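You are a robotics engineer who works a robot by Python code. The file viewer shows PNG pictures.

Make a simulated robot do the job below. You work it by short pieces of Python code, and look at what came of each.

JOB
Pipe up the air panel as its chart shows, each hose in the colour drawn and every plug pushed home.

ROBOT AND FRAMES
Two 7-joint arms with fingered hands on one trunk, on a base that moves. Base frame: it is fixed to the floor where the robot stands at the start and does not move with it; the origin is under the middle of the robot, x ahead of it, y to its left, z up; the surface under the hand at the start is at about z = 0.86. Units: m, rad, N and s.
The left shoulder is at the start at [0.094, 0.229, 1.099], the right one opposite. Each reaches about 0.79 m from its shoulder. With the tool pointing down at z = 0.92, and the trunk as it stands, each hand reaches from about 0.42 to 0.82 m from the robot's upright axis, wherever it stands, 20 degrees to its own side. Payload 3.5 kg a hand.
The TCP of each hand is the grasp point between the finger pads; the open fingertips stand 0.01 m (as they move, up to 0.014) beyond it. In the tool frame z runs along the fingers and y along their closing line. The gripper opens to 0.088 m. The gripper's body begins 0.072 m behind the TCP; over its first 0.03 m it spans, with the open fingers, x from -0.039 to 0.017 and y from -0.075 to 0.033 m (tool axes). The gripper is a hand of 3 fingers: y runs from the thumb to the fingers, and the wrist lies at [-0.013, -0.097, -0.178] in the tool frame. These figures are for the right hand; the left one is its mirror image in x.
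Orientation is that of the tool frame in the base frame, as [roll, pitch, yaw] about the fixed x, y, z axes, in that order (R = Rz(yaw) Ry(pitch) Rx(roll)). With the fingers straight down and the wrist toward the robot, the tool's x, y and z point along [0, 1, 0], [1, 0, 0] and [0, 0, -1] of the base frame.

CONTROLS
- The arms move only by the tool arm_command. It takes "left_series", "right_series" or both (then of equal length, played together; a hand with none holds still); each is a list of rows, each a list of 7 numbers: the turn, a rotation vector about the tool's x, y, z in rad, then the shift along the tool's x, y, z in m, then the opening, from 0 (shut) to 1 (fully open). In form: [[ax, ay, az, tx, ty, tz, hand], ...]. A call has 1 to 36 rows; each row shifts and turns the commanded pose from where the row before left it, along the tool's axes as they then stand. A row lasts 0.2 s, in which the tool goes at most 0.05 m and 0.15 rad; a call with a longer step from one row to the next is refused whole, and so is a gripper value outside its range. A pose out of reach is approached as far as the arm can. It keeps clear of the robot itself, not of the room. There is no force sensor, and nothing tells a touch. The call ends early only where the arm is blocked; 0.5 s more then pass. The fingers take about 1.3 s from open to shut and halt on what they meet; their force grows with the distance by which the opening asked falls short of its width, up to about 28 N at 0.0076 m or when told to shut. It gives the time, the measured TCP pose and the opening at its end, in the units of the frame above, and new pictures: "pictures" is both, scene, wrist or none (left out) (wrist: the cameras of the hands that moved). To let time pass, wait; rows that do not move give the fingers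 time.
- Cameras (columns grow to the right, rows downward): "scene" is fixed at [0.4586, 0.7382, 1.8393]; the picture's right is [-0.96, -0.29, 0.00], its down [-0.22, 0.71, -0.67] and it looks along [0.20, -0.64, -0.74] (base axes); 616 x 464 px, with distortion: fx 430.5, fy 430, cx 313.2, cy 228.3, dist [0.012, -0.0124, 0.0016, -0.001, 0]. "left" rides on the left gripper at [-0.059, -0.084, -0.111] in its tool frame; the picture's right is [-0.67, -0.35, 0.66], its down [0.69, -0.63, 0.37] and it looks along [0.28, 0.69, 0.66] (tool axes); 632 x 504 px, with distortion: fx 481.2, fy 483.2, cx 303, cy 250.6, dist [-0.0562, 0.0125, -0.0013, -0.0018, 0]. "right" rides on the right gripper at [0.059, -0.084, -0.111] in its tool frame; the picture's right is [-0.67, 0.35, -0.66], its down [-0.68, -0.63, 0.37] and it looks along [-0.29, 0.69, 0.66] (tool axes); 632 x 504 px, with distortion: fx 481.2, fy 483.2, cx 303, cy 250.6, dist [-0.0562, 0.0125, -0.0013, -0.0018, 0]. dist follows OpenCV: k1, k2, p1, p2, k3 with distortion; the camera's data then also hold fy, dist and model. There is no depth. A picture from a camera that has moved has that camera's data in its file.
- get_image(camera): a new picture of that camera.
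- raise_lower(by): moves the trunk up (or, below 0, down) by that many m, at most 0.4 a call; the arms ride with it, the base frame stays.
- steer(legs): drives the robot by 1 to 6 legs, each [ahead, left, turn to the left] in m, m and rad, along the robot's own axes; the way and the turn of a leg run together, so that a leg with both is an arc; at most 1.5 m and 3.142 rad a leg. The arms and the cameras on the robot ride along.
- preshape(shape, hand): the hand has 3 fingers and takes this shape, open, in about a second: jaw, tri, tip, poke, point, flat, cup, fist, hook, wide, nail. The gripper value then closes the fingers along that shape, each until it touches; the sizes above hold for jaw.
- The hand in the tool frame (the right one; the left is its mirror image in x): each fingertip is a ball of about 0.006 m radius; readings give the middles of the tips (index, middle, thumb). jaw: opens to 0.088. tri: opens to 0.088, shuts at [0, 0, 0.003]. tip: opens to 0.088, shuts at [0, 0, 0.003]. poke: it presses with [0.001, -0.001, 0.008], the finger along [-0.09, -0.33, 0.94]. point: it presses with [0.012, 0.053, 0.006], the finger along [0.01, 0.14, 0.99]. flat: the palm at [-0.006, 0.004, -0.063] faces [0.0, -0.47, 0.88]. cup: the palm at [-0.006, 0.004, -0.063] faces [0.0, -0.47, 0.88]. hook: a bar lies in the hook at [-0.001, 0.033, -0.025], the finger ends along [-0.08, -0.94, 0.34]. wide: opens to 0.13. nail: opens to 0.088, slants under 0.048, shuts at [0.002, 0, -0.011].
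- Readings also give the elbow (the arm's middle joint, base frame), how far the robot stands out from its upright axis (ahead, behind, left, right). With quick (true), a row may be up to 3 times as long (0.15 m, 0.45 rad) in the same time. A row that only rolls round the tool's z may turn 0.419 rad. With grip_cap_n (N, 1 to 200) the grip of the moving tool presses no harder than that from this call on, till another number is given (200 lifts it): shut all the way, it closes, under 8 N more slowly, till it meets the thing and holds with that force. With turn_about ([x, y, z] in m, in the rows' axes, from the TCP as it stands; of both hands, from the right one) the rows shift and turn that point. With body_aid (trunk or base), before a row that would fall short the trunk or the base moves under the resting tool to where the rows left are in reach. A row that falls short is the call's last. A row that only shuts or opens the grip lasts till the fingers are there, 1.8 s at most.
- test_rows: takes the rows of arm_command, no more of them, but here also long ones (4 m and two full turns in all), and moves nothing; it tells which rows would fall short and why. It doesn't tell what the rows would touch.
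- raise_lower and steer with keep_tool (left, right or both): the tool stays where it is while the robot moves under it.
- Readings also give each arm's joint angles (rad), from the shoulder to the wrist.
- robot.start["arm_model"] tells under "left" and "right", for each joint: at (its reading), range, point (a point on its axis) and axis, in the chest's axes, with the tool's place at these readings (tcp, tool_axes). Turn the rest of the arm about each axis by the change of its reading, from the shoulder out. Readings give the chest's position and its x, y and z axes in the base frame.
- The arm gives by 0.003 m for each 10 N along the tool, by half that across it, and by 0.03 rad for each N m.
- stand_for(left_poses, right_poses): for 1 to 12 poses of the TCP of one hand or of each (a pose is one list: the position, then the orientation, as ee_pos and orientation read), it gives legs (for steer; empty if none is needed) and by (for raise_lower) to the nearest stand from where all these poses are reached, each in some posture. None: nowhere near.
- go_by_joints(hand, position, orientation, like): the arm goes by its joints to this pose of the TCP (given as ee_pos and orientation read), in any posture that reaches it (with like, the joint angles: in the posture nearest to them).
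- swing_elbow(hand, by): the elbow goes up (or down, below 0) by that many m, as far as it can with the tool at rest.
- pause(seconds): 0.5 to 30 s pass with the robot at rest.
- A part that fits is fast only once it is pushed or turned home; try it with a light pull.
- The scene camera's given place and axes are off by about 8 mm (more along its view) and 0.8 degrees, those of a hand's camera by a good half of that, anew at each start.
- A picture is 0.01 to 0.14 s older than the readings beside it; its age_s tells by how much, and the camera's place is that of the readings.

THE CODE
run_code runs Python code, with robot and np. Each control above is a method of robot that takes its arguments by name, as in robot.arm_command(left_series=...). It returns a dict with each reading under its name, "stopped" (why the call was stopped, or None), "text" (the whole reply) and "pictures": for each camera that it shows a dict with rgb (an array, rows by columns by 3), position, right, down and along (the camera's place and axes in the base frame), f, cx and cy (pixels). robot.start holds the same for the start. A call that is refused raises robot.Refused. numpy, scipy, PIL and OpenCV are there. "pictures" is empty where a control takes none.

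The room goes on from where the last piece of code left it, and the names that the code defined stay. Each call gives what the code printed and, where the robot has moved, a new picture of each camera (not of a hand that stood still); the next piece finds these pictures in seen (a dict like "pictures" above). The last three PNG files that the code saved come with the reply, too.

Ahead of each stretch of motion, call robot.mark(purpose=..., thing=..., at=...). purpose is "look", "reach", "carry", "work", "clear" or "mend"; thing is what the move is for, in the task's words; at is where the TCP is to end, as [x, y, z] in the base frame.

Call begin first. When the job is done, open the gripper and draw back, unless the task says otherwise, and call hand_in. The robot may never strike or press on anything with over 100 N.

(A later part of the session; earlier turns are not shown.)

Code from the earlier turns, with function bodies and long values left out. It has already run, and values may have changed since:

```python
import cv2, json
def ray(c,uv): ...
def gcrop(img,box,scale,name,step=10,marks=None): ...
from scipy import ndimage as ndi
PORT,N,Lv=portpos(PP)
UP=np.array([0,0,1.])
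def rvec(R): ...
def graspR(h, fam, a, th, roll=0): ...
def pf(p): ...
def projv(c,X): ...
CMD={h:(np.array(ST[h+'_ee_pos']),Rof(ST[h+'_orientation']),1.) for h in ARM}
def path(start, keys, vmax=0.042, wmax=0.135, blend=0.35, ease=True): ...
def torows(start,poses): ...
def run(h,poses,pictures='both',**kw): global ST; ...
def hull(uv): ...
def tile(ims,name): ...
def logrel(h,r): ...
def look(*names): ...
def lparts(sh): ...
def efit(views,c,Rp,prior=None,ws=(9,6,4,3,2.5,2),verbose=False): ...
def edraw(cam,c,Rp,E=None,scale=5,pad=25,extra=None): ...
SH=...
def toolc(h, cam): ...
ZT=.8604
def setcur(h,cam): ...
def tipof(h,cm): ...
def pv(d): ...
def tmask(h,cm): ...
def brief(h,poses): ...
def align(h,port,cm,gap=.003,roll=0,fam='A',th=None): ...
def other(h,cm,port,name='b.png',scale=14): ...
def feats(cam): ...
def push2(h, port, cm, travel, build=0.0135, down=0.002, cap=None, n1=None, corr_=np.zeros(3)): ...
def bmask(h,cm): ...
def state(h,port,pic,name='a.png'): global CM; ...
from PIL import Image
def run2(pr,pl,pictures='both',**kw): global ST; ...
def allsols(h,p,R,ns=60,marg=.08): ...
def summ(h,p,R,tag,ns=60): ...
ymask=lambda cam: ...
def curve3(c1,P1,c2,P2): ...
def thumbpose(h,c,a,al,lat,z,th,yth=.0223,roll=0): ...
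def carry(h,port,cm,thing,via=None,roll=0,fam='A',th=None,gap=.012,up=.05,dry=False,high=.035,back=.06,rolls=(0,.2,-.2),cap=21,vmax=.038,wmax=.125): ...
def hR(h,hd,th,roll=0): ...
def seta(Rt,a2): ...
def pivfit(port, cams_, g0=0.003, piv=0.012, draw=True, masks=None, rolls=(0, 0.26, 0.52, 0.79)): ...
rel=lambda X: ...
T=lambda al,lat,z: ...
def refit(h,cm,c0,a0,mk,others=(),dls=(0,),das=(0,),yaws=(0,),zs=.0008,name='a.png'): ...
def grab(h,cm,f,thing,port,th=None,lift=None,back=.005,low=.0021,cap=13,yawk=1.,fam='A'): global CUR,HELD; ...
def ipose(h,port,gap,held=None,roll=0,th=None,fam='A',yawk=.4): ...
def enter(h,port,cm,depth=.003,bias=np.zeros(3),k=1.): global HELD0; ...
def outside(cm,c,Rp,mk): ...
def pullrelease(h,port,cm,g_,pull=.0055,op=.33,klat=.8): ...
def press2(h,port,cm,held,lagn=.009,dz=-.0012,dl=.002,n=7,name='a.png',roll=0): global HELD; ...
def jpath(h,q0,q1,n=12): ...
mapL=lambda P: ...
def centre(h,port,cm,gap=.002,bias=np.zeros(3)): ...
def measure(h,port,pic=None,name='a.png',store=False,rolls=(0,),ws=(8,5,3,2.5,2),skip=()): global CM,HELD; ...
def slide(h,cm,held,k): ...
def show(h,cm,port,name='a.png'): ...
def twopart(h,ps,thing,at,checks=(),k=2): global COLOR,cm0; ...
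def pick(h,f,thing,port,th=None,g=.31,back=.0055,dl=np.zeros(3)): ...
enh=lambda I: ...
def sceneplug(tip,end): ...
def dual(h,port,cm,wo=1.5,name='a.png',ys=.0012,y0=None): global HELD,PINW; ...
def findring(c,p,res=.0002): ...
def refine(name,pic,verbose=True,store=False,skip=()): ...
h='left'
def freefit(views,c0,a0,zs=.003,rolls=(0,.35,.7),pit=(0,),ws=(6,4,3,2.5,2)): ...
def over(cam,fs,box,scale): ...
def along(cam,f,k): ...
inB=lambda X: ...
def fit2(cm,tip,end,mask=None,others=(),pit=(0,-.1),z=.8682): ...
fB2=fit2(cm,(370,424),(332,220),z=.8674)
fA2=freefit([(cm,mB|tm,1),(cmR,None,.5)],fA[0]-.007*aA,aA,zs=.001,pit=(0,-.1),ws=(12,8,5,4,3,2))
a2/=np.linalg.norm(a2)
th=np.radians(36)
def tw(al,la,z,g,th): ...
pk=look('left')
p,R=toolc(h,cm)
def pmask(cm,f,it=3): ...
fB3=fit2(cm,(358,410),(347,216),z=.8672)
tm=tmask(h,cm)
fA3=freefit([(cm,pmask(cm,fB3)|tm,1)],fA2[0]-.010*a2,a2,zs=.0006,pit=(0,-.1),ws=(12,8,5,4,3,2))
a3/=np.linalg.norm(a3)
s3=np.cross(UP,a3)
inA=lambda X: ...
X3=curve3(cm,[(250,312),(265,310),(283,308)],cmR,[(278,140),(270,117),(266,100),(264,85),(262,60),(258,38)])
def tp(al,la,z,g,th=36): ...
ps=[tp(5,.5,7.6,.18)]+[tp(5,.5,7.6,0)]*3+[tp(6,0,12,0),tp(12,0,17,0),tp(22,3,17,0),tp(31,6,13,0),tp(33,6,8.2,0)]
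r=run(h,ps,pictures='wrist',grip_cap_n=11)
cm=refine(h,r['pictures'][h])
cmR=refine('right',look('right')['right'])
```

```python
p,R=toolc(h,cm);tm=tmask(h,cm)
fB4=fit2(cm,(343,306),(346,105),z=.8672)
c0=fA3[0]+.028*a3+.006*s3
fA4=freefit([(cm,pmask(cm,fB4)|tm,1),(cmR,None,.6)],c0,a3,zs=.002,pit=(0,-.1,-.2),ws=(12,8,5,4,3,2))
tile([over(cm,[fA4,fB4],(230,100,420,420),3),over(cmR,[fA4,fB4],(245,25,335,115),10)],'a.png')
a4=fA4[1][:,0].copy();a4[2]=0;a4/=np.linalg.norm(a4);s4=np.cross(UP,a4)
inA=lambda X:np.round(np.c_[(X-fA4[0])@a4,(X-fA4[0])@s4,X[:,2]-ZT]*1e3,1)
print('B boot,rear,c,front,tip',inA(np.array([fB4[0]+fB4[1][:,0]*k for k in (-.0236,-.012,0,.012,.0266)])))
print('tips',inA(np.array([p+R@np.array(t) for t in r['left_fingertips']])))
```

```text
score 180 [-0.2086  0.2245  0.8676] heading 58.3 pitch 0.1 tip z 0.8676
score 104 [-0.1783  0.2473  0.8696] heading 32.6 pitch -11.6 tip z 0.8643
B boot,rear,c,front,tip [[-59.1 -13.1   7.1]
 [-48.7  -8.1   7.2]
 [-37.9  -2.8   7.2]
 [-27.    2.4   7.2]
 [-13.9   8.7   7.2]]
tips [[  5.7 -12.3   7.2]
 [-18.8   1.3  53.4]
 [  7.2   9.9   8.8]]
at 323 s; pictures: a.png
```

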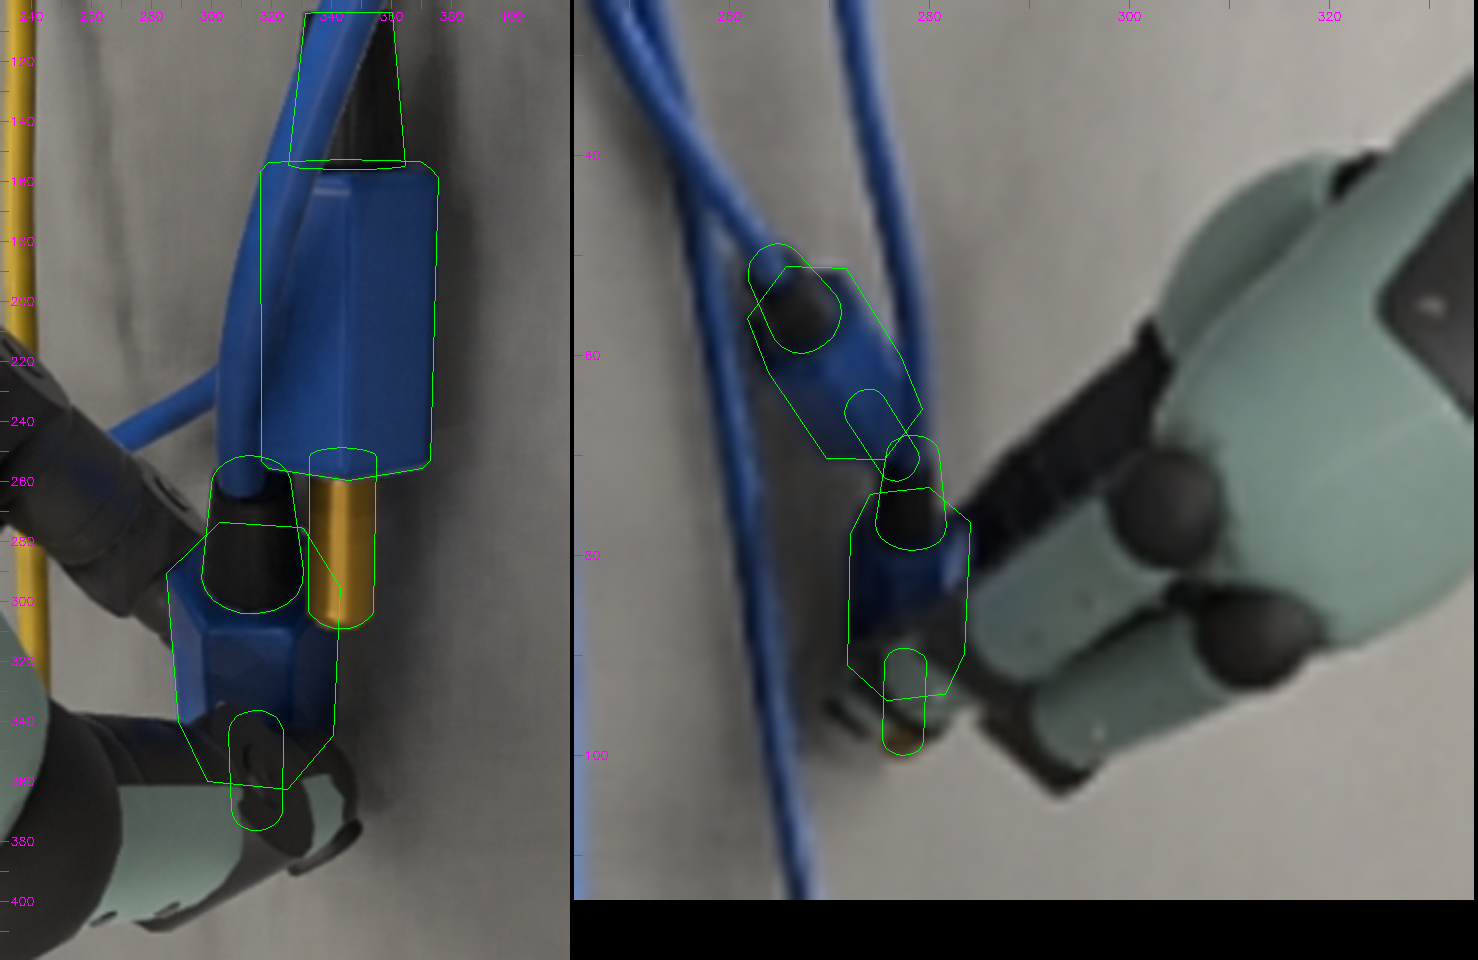

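```python
setcur(h,cm)
def tp(al,la,z,g,th=36):
    R=graspR(h,'A',a4,np.radians(th));t=np.array([fA4[0][0],fA4[0][1],ZT+z*1e-3])+al*1e-3*a4+la*1e-3*s4;return (t-R@[0,0,.0033],R,g)
ps=[(CMD[h][0],CMD[h][1],.27),tp(1,-.5,7.8,.27,38),tp(-5.5,-.5,7.8,.27,39)]
r=run(h,ps,pictures='wrist');logrel(h,r);print(r['left_fingertips'])
cm=refine(h,r['pictures'][h]);cmR=refine('right',look('right')['right']);p,R=toolc(h,cm);tm=tmask(h,cm)
fA5=freefit([(cm,pmask(cm,fB4)|tm,1),(cmR,None,.6)],fA4[0],a4,zs=.002,pit=(0,-.1,-.2),ws=(12,8,5,4,3,2))
tile([over(cm,[fA5,fB4],(230,150,420,450),3),over(cmR,[fA5,fB4],(245,25,335,115),10)],'a.png')
a5=fA5[1][:,0].copy();a5[2]=0;a5/=np.linalg.norm(a5);s5=np.cross(UP,a5)
inA=lambda X:np.round(np.c_[(X-fA5[0])@a5,(X-fA5[0])@s5,X[:,2]-ZT]*1e3,1)
print('tips',inA(np.array([p+R@np.array(t) for t in r['left_fingertips']])))
```

```text
left t 324.9 rows 3 stopped None err n,l,z mm [-1.3  1.1 -1.1] rot mrad [-1.3 -5.7 -4.1] open 0.0229 q [ 2.03  1.5  -2.13  2.34  0.53 -0.8   0.99]
[[-0.0005, 0.0179, 0.0026], [0.0065, -0.0031, -0.0399], [0.0003, -0.0183, 0.0033]]
left ['1A', 'SI'] pose corr [ 0.3 -0.5  0.1  1.6  0.4 -0.3] res px [0.01 0.09]
right ['P', '1A', '3A', 'CO'] pose corr [-0.6 -0.  -0.1  0.  -1.2  0.6] res px [0.03 0.02 0.01 0.01]
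thumb patch not found
score 52 [-0.1796  0.2478  0.8697] heading 29.3 pitch -13.8 tip z 0.8633
tips [[ -4.4 -19.6   7.6]
 [-26.7   0.3  45.1]
 [ -5.5  16.6   7.4]]
at 325 s; pictures: scene, left, a.png
```

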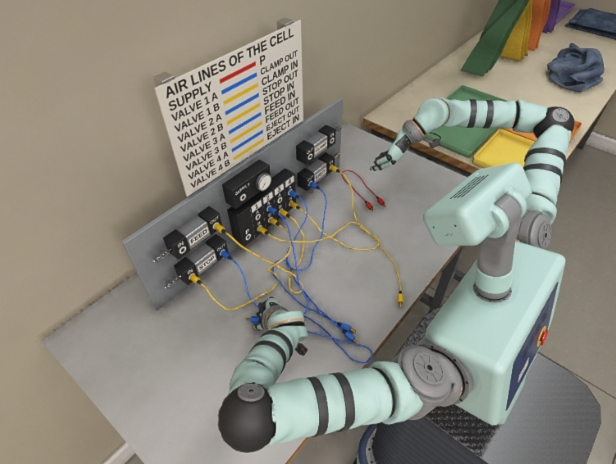

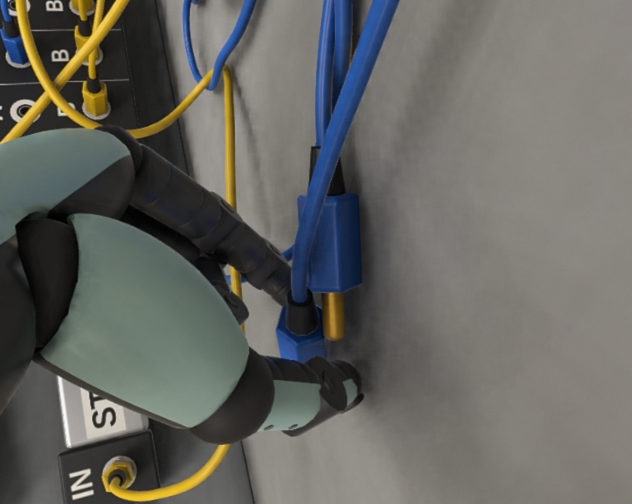

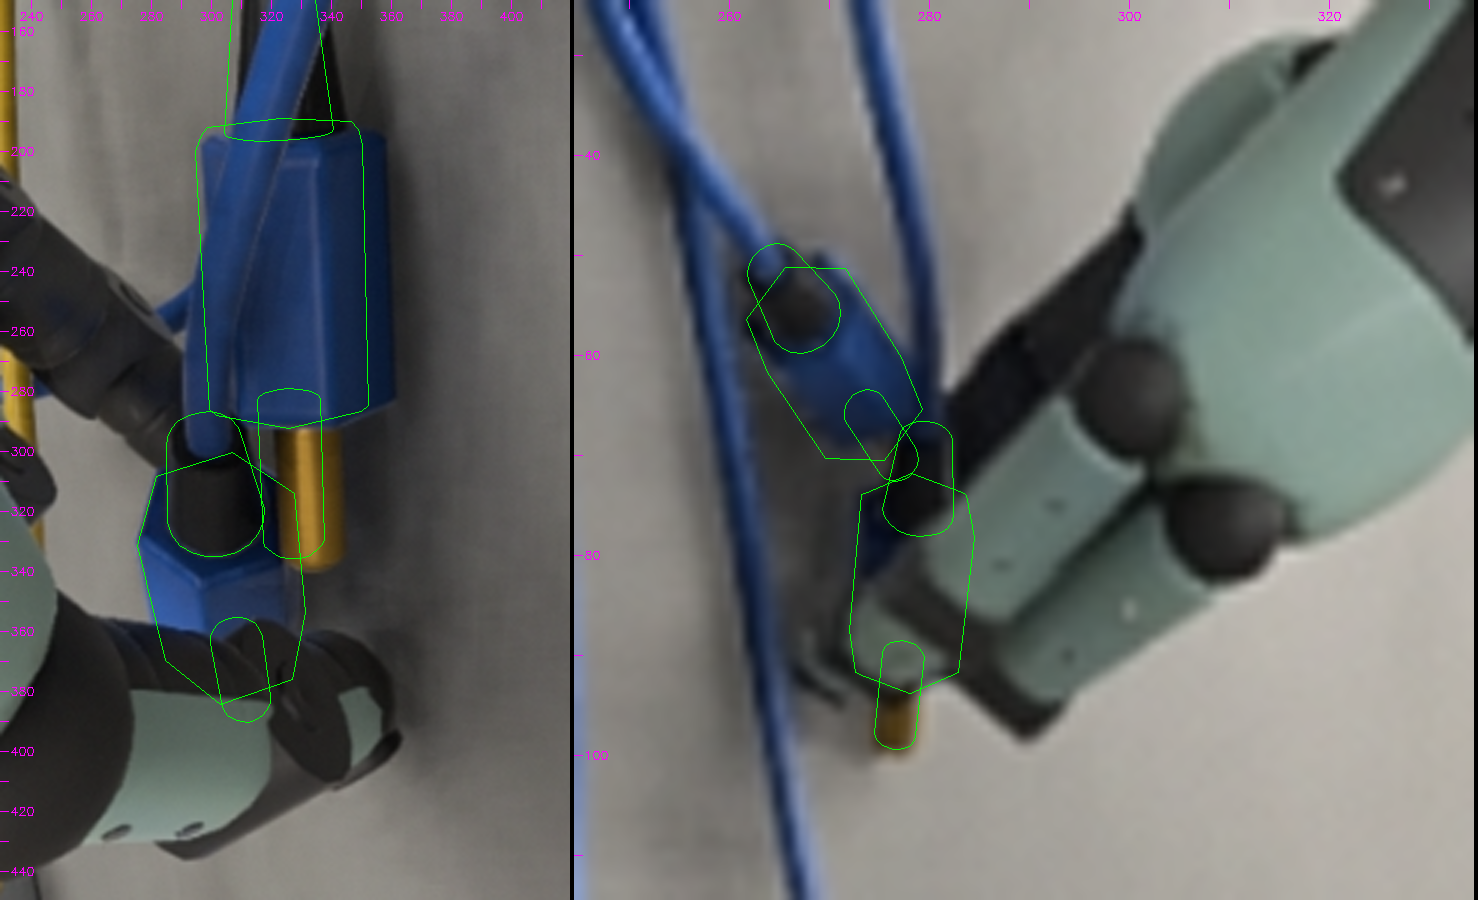

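```python
setcur(h,cm);YFIX=None
a=fA5[1][:,0];Rg=graspR(h,'A',a,np.radians(45.5));u=np.cross(a,s5);pg=fA5[0]-.0055*a-.0018*u-Rg@[0,0,.0033]
print(u,inA(np.array([pg+Rg@[0,0,.0033]])))
HELD=(Rg.T@(fA5[0]-pg),Rg.T@fA5[1])
ps=path(CMD[h],[(pg,Rg,.2)],vmax=.006,wmax=.11,ease=False);ps+=[(pg,Rg,0.)]*4+[(pg+al*a5+z*UP,Rg,0.) for al,z in ((0,.004),(.001,.011),(.002,.02),(.003,.03))]
robot.mark(purpose='carry',thing='blue hose plug to FEED IN',at=list(PORT['FI']-.04*N))
r=run(h,ps,pictures='wrist',grip_cap_n=13);logrel(h,r);print(r[h+'_fingertips'])
cm,_=measure(h,None,r['pictures'][h],rolls=(0,.26,.52,.79))
cmR=refine('right',look('right')['right']);p,R=toolc(h,cm);u=projv(cmR,p)
tile([over(cmR,[(p+R@HELD[0],R@HELD[1])],(u[0]-50,u[1]-50,u[0]+40,u[1]+40),10)],'b.png')
```

```text
[0.2377 0.0281 0.9709] [[-5.8 -0.   8.9]]
left t 328.2 rows 10 stopped None err n,l,z mm [-0.2 -0.4 -0.1] rot mrad [ 0.4  8.6 -1.3] open 0.014 q [ 2.19  1.56 -2.17  2.27  0.91 -0.58  0.57]
[[-0.001, 0.0098, 0.0022], [0.007, -0.0032, -0.0488], [-0.0006, -0.01, 0.0018]]
left ['1A', '3A', 'SI'] pose corr [-0.2 -0.9  0.4  0.9  0.1  0.9] res px [0.04 0.04 0.07]
in tool c [6.4 0.4 2.4] a [0.775 0.041 0.63 ] tilt 39.1 | vs tips: ahead 5.9 up 4.2 lat 0.5 score 56 edges 98 pin edges 0 pin px out/miss/in (2, 0, 0)
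pinch y mm 0.2
right ['P', '1A', '3A', 'CO'] pose corr [-0.6 -0.  -0.   0.  -1.2  0.6] res px [0.01 0.01 0.01 0.02]
at 329 s; pictures: scene, left, a.png, b.png
```

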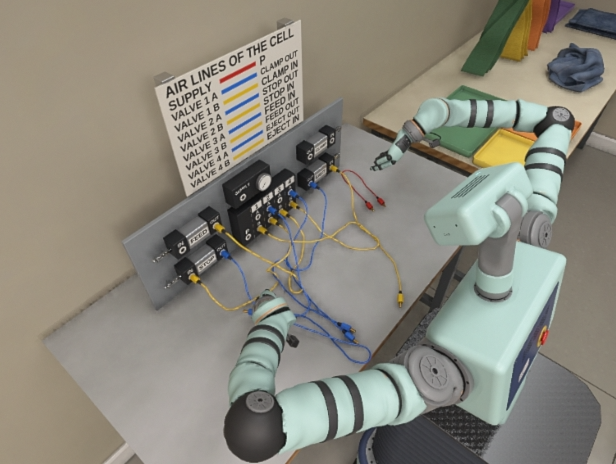

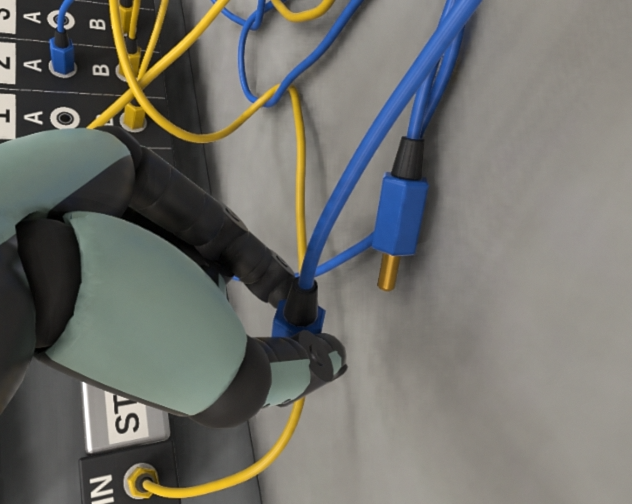

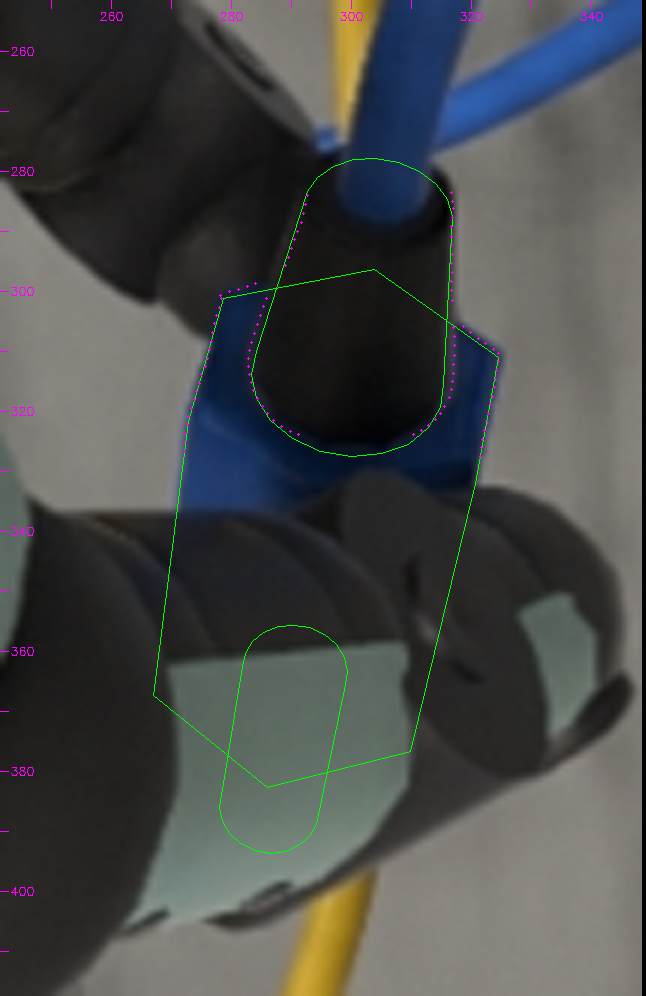

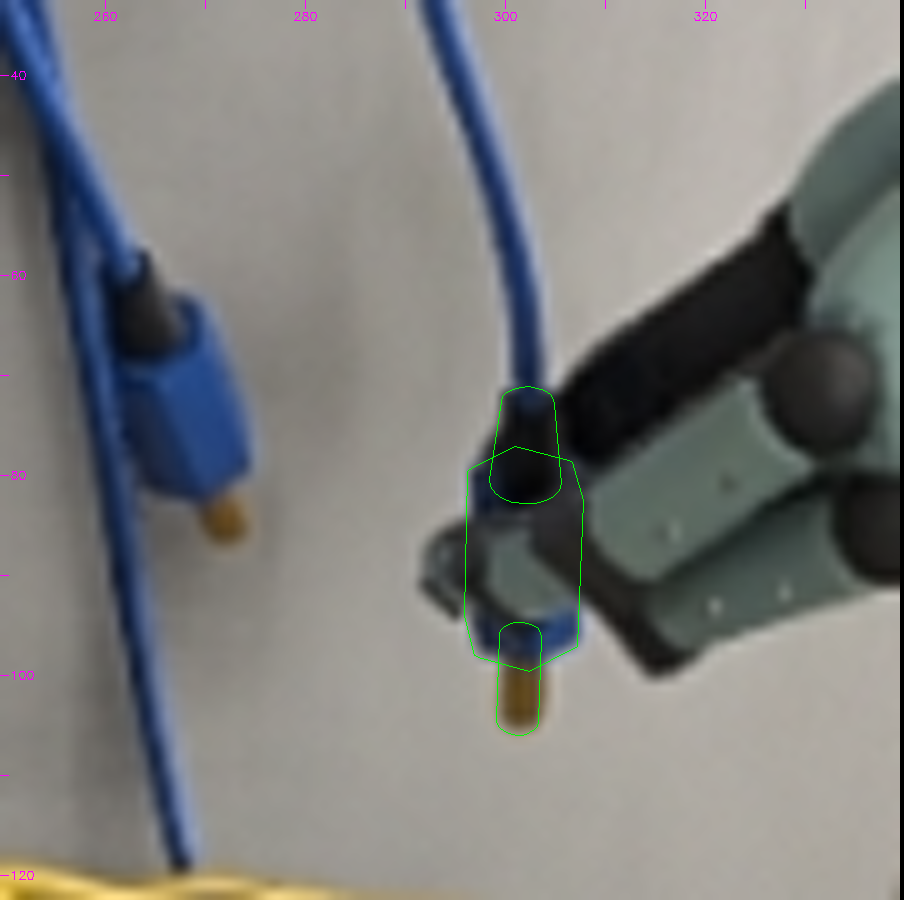

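```python
mk=tmask(h,cm);PINW=2.
mR=np.zeros((504,632),bool);mR[78:93,285:330]=True
f=efit([(cm,mk,1),(cmR,mR,1.5)],p+R@HELD[0],R@HELD[1],prior=None,ws=(3,2.5,2,2),verbose=True);PINW=1.
ct=R.T@(f[0]-p);at=R.T@f[1][:,0];print(ct*1e3,at,np.degrees(np.arcsin(at[2])),'y',(ct-at*((ct-[0,0,.003])@at))[1]*1e3)
tile([edraw(cm,f[0],f[1],f[2][0],6,25),edraw(cmR,f[0],f[1],f[2][1],14,14)],'a.png')
print(projv(cmR,PORT['FI']),projv(cmR,PORT['FI']-.03*N),pf(cmR['position']))
gcrop(cmR['rgb'],(280,120,480,300),5,'b.png',marks=projv(cmR,np.array([PORT['FI'],PORT['FI']-.03*N,PORT['FO'],PORT['S']])))
print(carry(h,'FI',cm,'blue hose plug to FEED IN',dry=True,up=.07,back=.05,high=.01))
```

```text
edges [96, 26] rms [0.43, 0.31]
[ 5.6842 -0.477   1.3481] [0.7739 0.0345 0.6323] 39.2216142682426 y -0.5922052400626293
[392.7065 223.9851] [396.107  204.9062] [-0.2824 -0.3645  1.1189]
9 every row is in reach
None
at 329 s; pictures: scene, a.png, b.png
```

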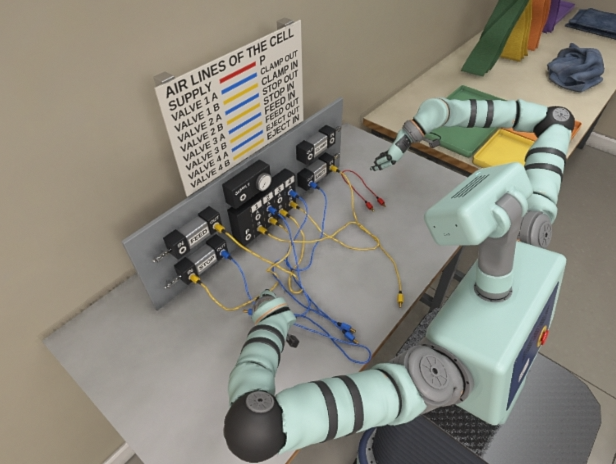

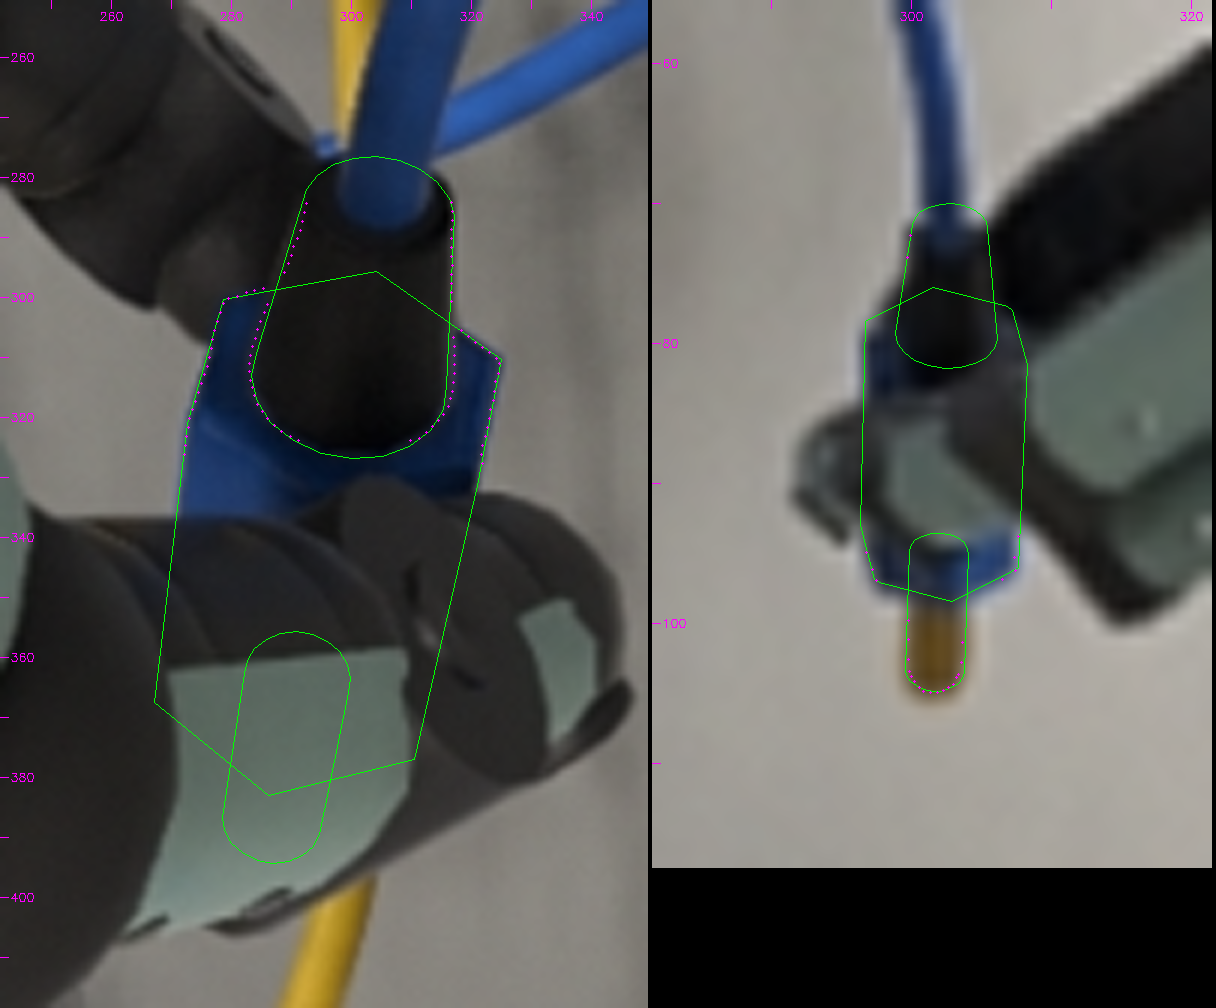

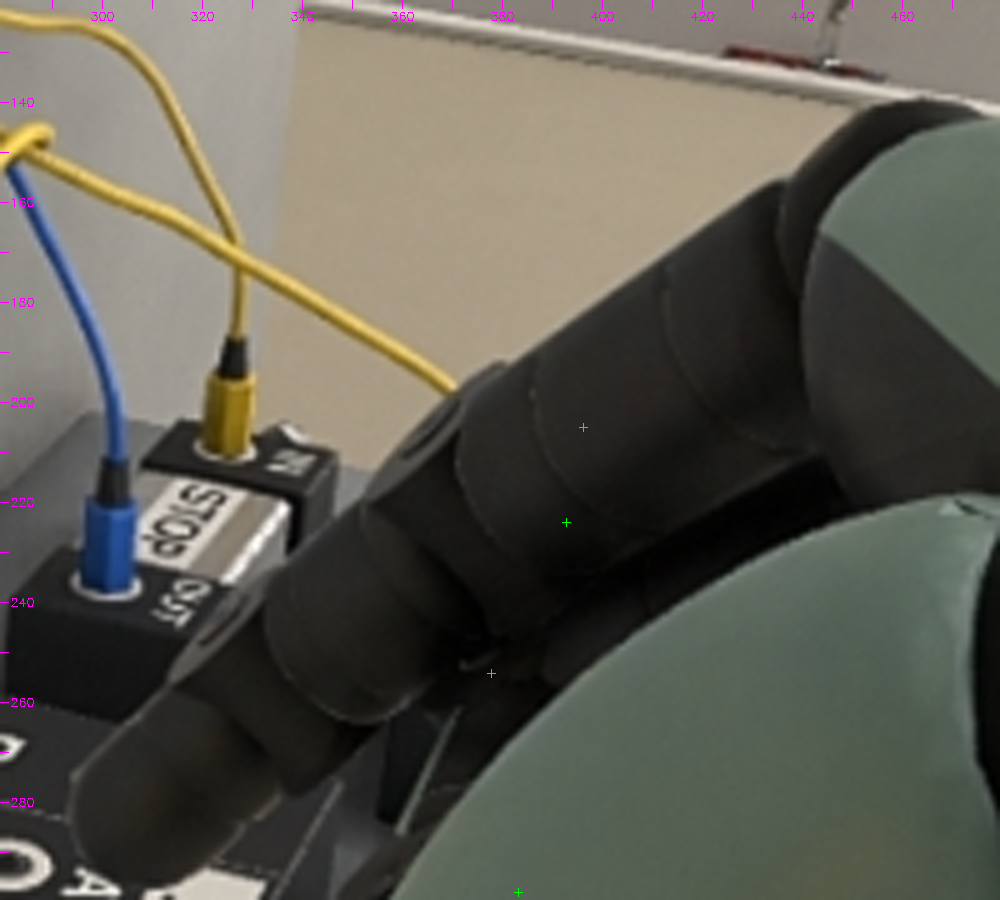

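```python
HELD=(ct,R.T@f[1]);YFIX=-.0005
def rotto(a,b):
    v=np.cross(a,b);return cv2.Rodrigues(v/np.linalg.norm(v)*np.arccos(np.clip(a@b,-1,1)))[0]
d=PORT['FI']-cmR['position'];d/=np.linalg.norm(d);Q=rotto(ray(cmR,(350,168)),d)
pR,RR,gR=CMD['right'];pR2=cmR['position']+Q@(pR-cmR['position']);RR2=Q@RR;print(pf(pR),pf(pR2),np.degrees(np.linalg.norm(rvec(Q))))
setcur(h,cm);st=CMD[h];pi_,Ri=ipose(h,'FI',.012)
keys=[(st[0]+.075*UP,st[1],0),(pi_-.05*N+.008*UP,Ri,0),(pi_,Ri,0)]
pl=path(st,keys,blend=.5,vmax=.034,wmax=.125);n=len(pl)
pr_=path(CMD['right'],[(pR2,RR2,gR)],vmax=.005,wmax=.03);print(n,len(pr_),brief('right',pr_),brief(h,pl))
robot.mark(purpose='carry',thing='blue hose plug to FEED IN',at=list(pi_))
r=robot.arm_command(left_series=torows(CMD['left'],pl[:1]),grip_cap_n=21) if False else None
r=run2(pr_,pl,pictures='wrist',grip_cap_n=21);print(r['left_fingertips'])
cm,_=measure(h,'FI',r['pictures'][h],store=True,rolls=(0,.2,-.2));cl=other(h,cm,'FI')
```

```text
[-0.1902 -0.2394  1.08  ] [-0.1773 -0.2456  1.097 ] 8.232142760119835
9 6 every row is in reach every row is in reach
right t 330.9 stopped None err [-1.3 -1.4  0.9] rot [-6.6  3.8 -3.4] q [ 2.66  1.81 -2.23  1.99 -0.74  0.75  1.18] elbow [-0.5382 -0.507   1.2031]
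left t 330.9 stopped None err [-0.6  2.8  0.2] rot [-5.1 -8.  -2.9] q [ 1.97  1.42 -1.64  1.41  2.7  -0.94 -1.41] elbow [-0.4309  0.4624  1.1825]
[[-0.0007, 0.0088, 0.0022], [0.0071, -0.0018, -0.0494], [-0.0004, -0.0076, 0.0005]]
left ['P', 'S', '1A', '3A', 'FI', 'CO'] pose corr [-1.  -2.1  0.4  1.5  1.2  0.2] res px [0.08 0.12 0.02 0.13 0.04 0.08]
in tool c [ 6.7 -0.3 -0.6] a [0.795 0.012 0.606] tilt 37.3 | vs tips: ahead 4.6 up 5.9 lat -0.9 score 40 edges 88 pin edges 0 pin px out/miss/in (0, 3, 0)
slid along the ray mm -0.4
pin tip from port n,l,z mm [-14.27   2.34   2.16] axis yaw,pitch deg [-0.   1.6]
px per mm n,l,z [array([-0.1 ,  0.63]), array([ 0.12, -0.26]), array([0.67, 0.13])]
at 332 s; pictures: scene, right, left, a.png, b.png
```

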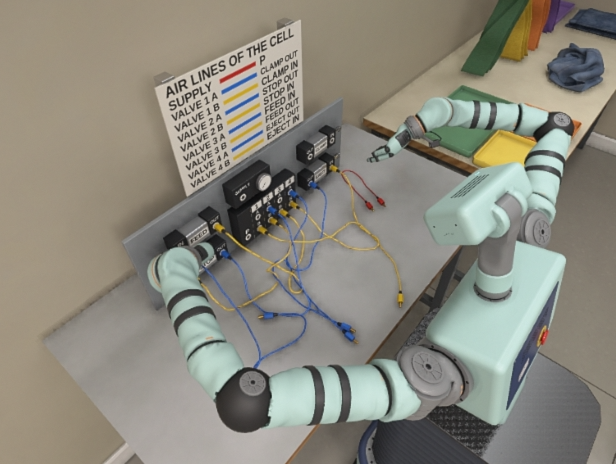

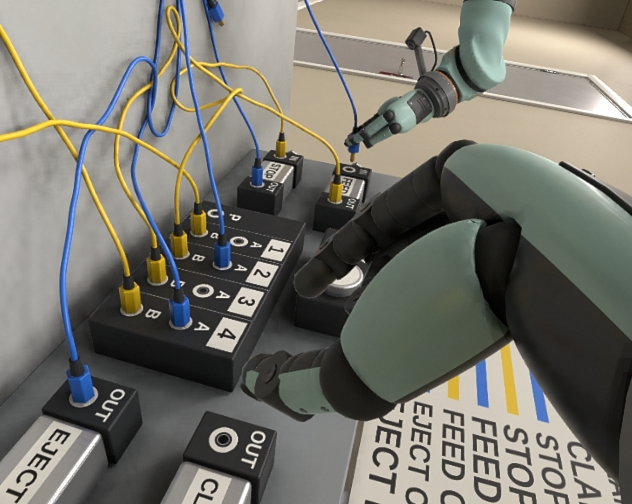

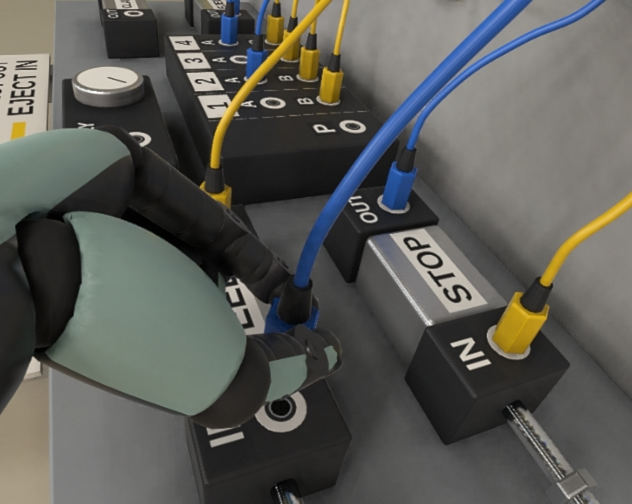

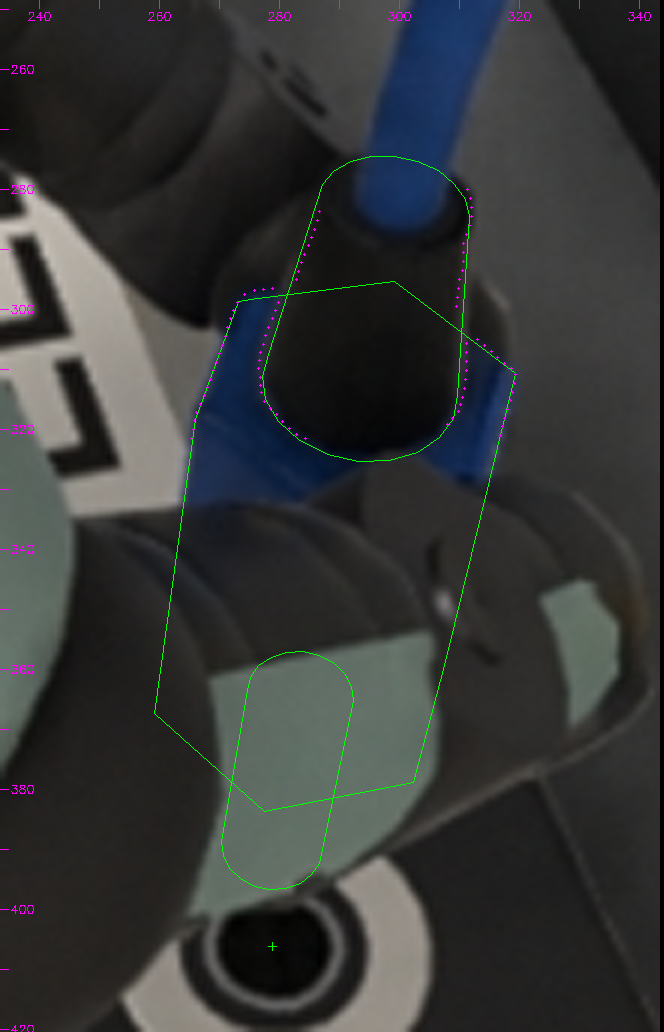

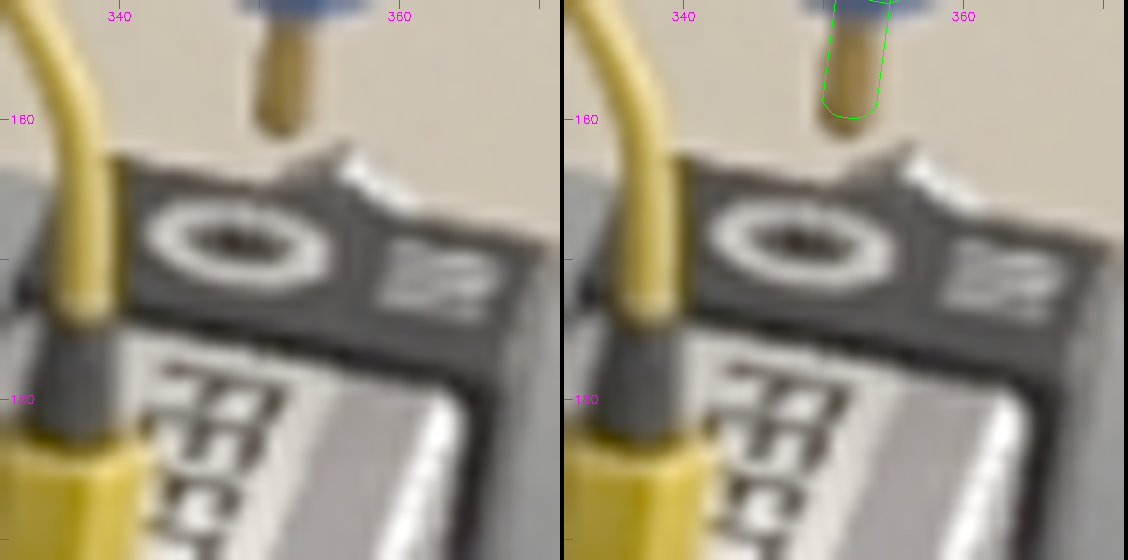

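```python
dual(h,'FI',cm,ys=.002)
p,R=toolc(h,cm);ct,at=HELD[0],HELD[1][:,0];print('y',(ct-at*((ct-[0,0,.003])@at))[1]*1e3,np.degrees(np.arcsin(at[2])))
```

```text
edges [88, 35] rms [0.55, 0.6]
tip [-13.9   0.8   2.1] yaw,pitch [-1.6  1.8] c [ 6.7033  0.383  -0.4384]
y 0.25603445457662855 37.03590337516816
at 332 s; pictures: a.png
```

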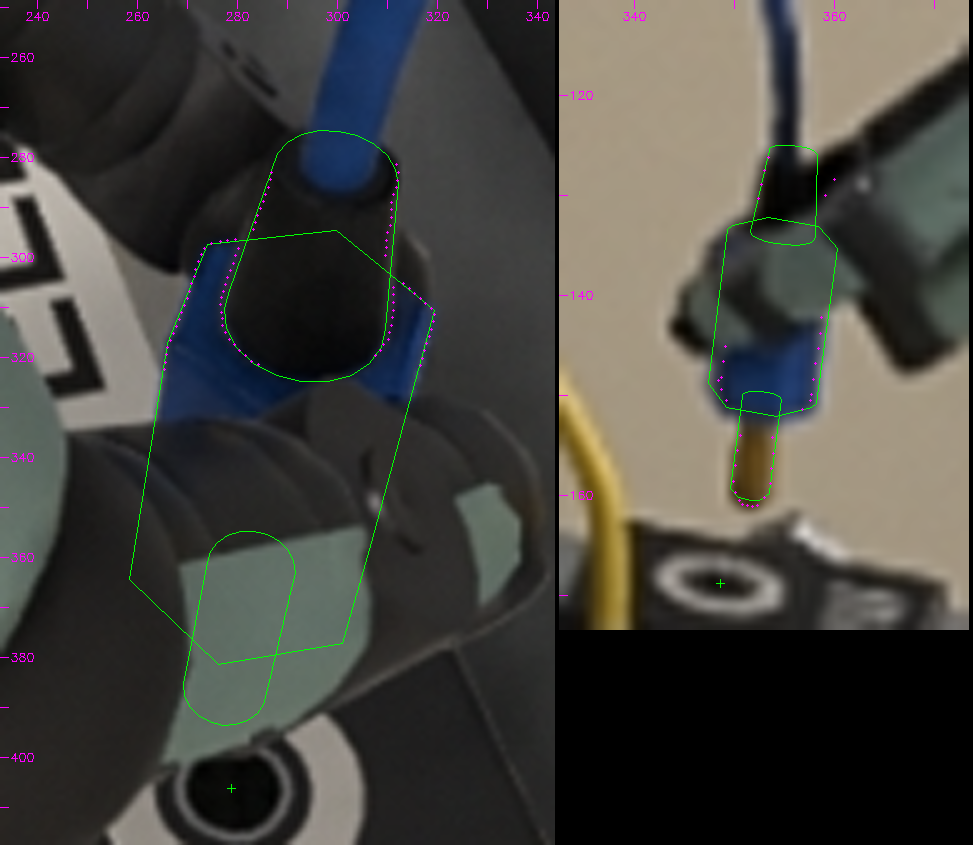

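```python
HELD=slide(h,cm,HELD,.0008);YFIX=.0007;Hkeep=HELD
cm=align(h,'FI',cm,gap=.0035)
print('kept',pv(toolc(h,cm)[0]+toolc(h,cm)[1]@(Hkeep[0]+Hkeep[1][:,0]*.0266)-PORT['FI']))
cl=other(h,cm,'FI')
p,R=toolc(h,cm);c2=dict(cm);c2['rgb']=(255*(cm['rgb']/255.)**.5).astype(np.uint8)
tile([gcrop(c2['rgb'],(255,262,335,345),9,None),over(c2,[(p+R@HELD[0],R@HELD[1])],(255,262,335,345),9)],'c.png')
```

```text
left t 333.1 rows 2 stopped None err n,l,z mm [ 0.4 -0.4  1. ] rot mrad [9.5 4.1 3.7] open 0.0125 q [ 1.94  1.38 -1.58  1.34  2.68 -1.   -1.35]
left ['P', 'S', '1A', '3A', 'FI'] pose corr [ 0.4 -1.1  1.5 -0.7  1.4  1.2] res px [0.04 0.06 0.05 0.07 0.04]
in tool c [ 6.9 -0.2 -0.7] a [0.802 0.012 0.598] tilt 36.7 | vs tips: ahead 4.7 up 6.1 lat -0.8 score 43 edges 90 pin edges 0 pin px out/miss/in (0, 1, 0)
slid along the ray mm 1.8
pin tip from port n,l,z mm [-1.79 -0.02  0.11] axis yaw,pitch deg [0.4 0.6]
kept [-2.6 -0.8 -0.1]
px per mm n,l,z [array([-0.1 ,  0.63]), array([ 0.12, -0.26]), array([0.67, 0.13])]
at 333 s; pictures: scene, left, a.png, b.png, c.png
```

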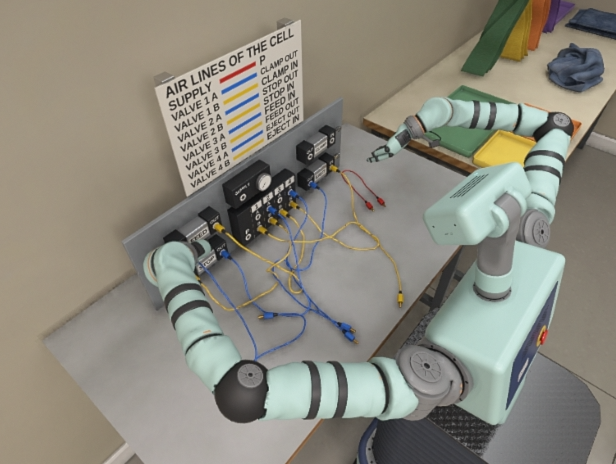

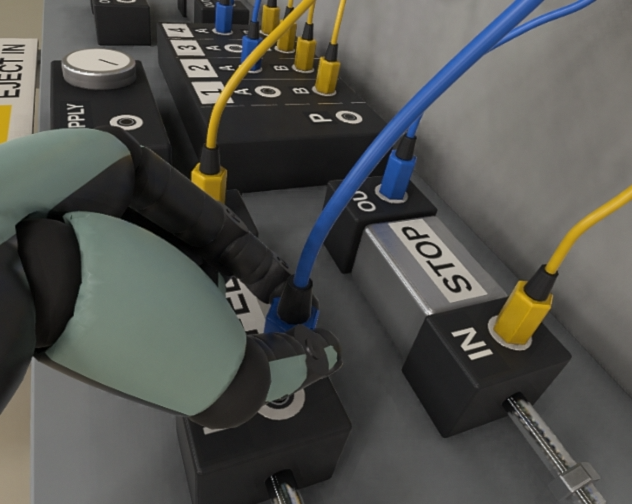

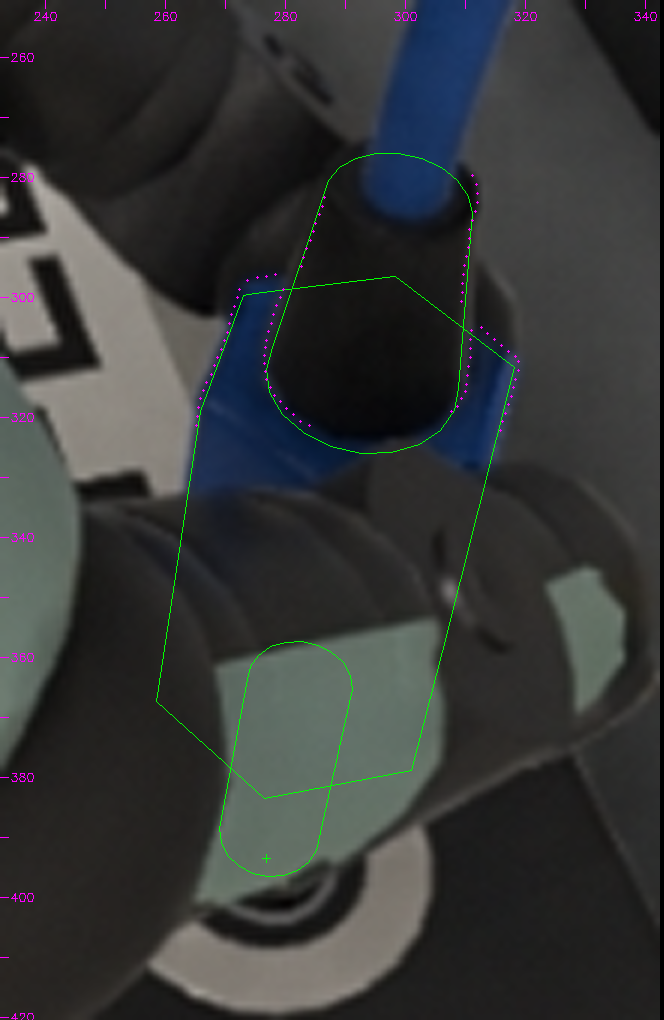

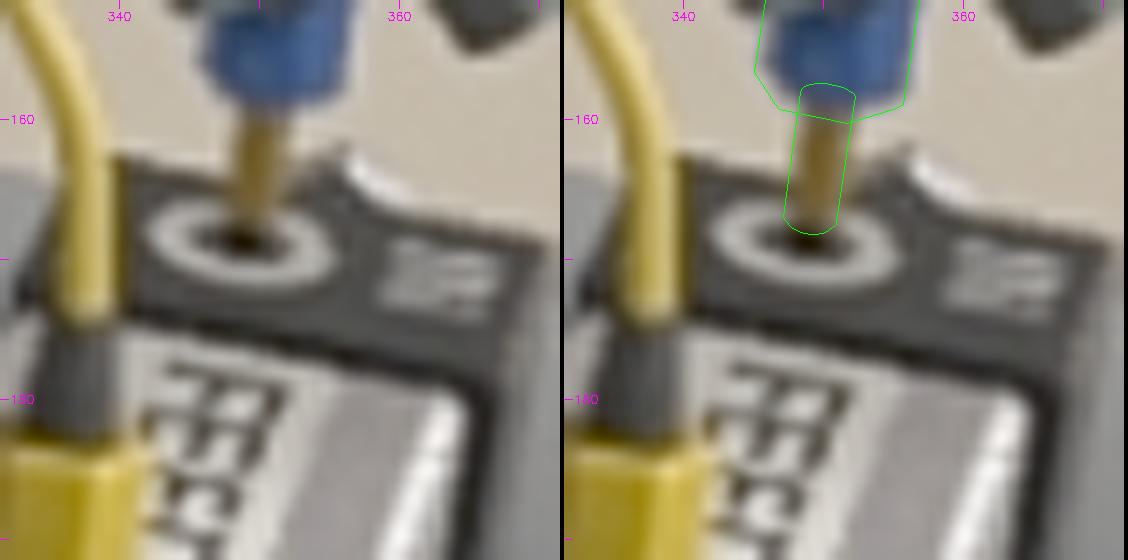

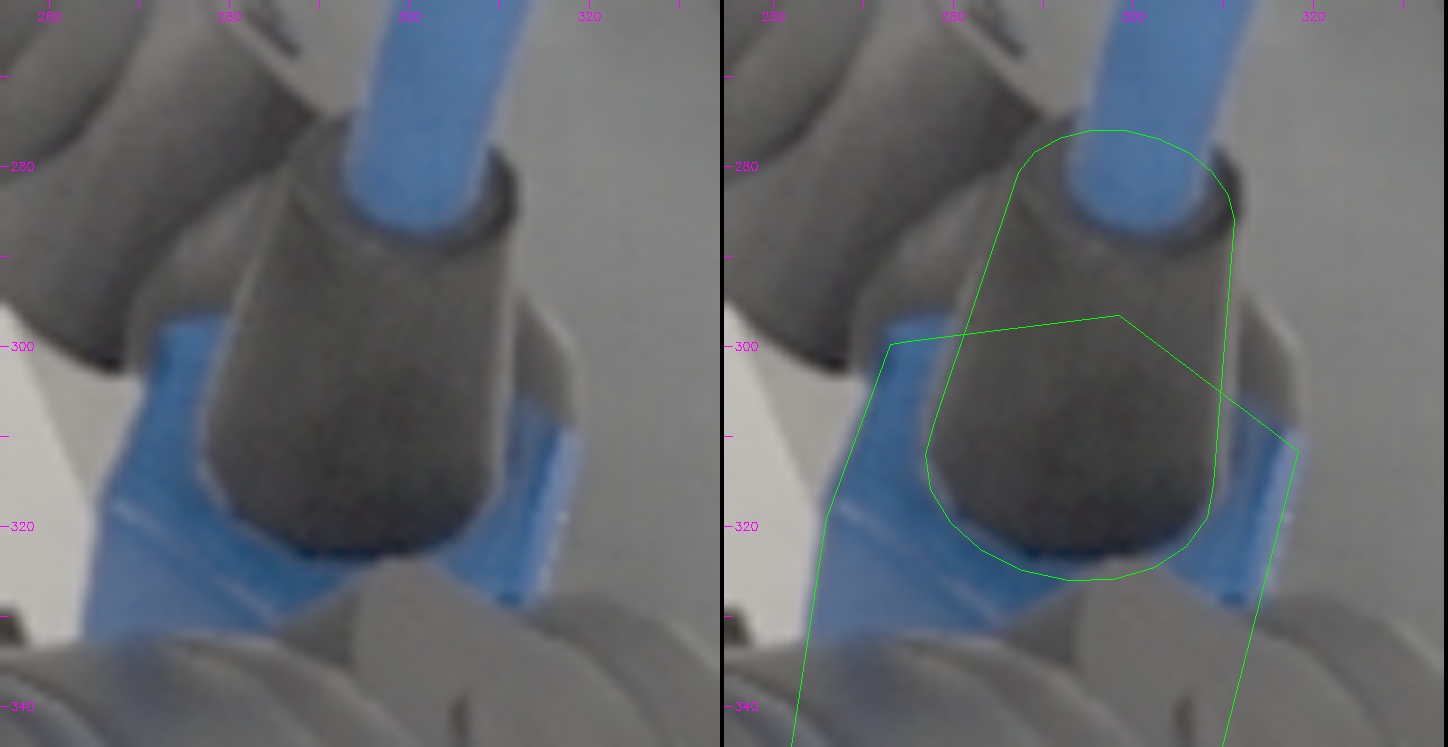

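```python
HELD=slide(h,cm,HELD,-.0012);YFIX=0.;print(pv(tipof(h,cm)-PORT['FI']))
cm=enter(h,'FI',cm,depth=.005,k=.5);cl=other(h,cm,'FI')
```

```text
[-2.8  0.6  0.4]
left t 334.2 rows 3 stopped None err n,l,z mm [-0.2  1.   1.4] rot mrad [-0.8  1.1 -0.6] open 0.0125 q [ 1.89  1.35 -1.48  1.3   2.64 -1.06 -1.31]
[-0.7  8.8  2.2 -1.3 -7.8  0.7]
left ['P', 'S', '1A', '3A', 'SO', 'SI'] pose corr [-0.1 -0.3  1.8 -0.7  0.9 -0.1] res px [0.08 0.04 0.03 0.06 0.09 0.23]
in tool c [ 6.5  0.1 -0.1] a [0.765 0.03  0.643] tilt 40.0 | vs tips: ahead 4.7 up 6.0 lat -0.4 score 41 edges 82 pin edges 0 pin px out/miss/in (0, 0, 0)
slid along the ray mm 0.0
pin tip from port n,l,z mm [ 4.08 -0.55 -0.68] axis yaw,pitch deg [-0.6 -2.7]
lag [ 0.5  0.4 -1.2]
px per mm n,l,z [array([-0.1 ,  0.63]), array([ 0.12, -0.26]), array([0.67, 0.13])]
at 334 s; pictures: scene, left, a.png, b.png
```

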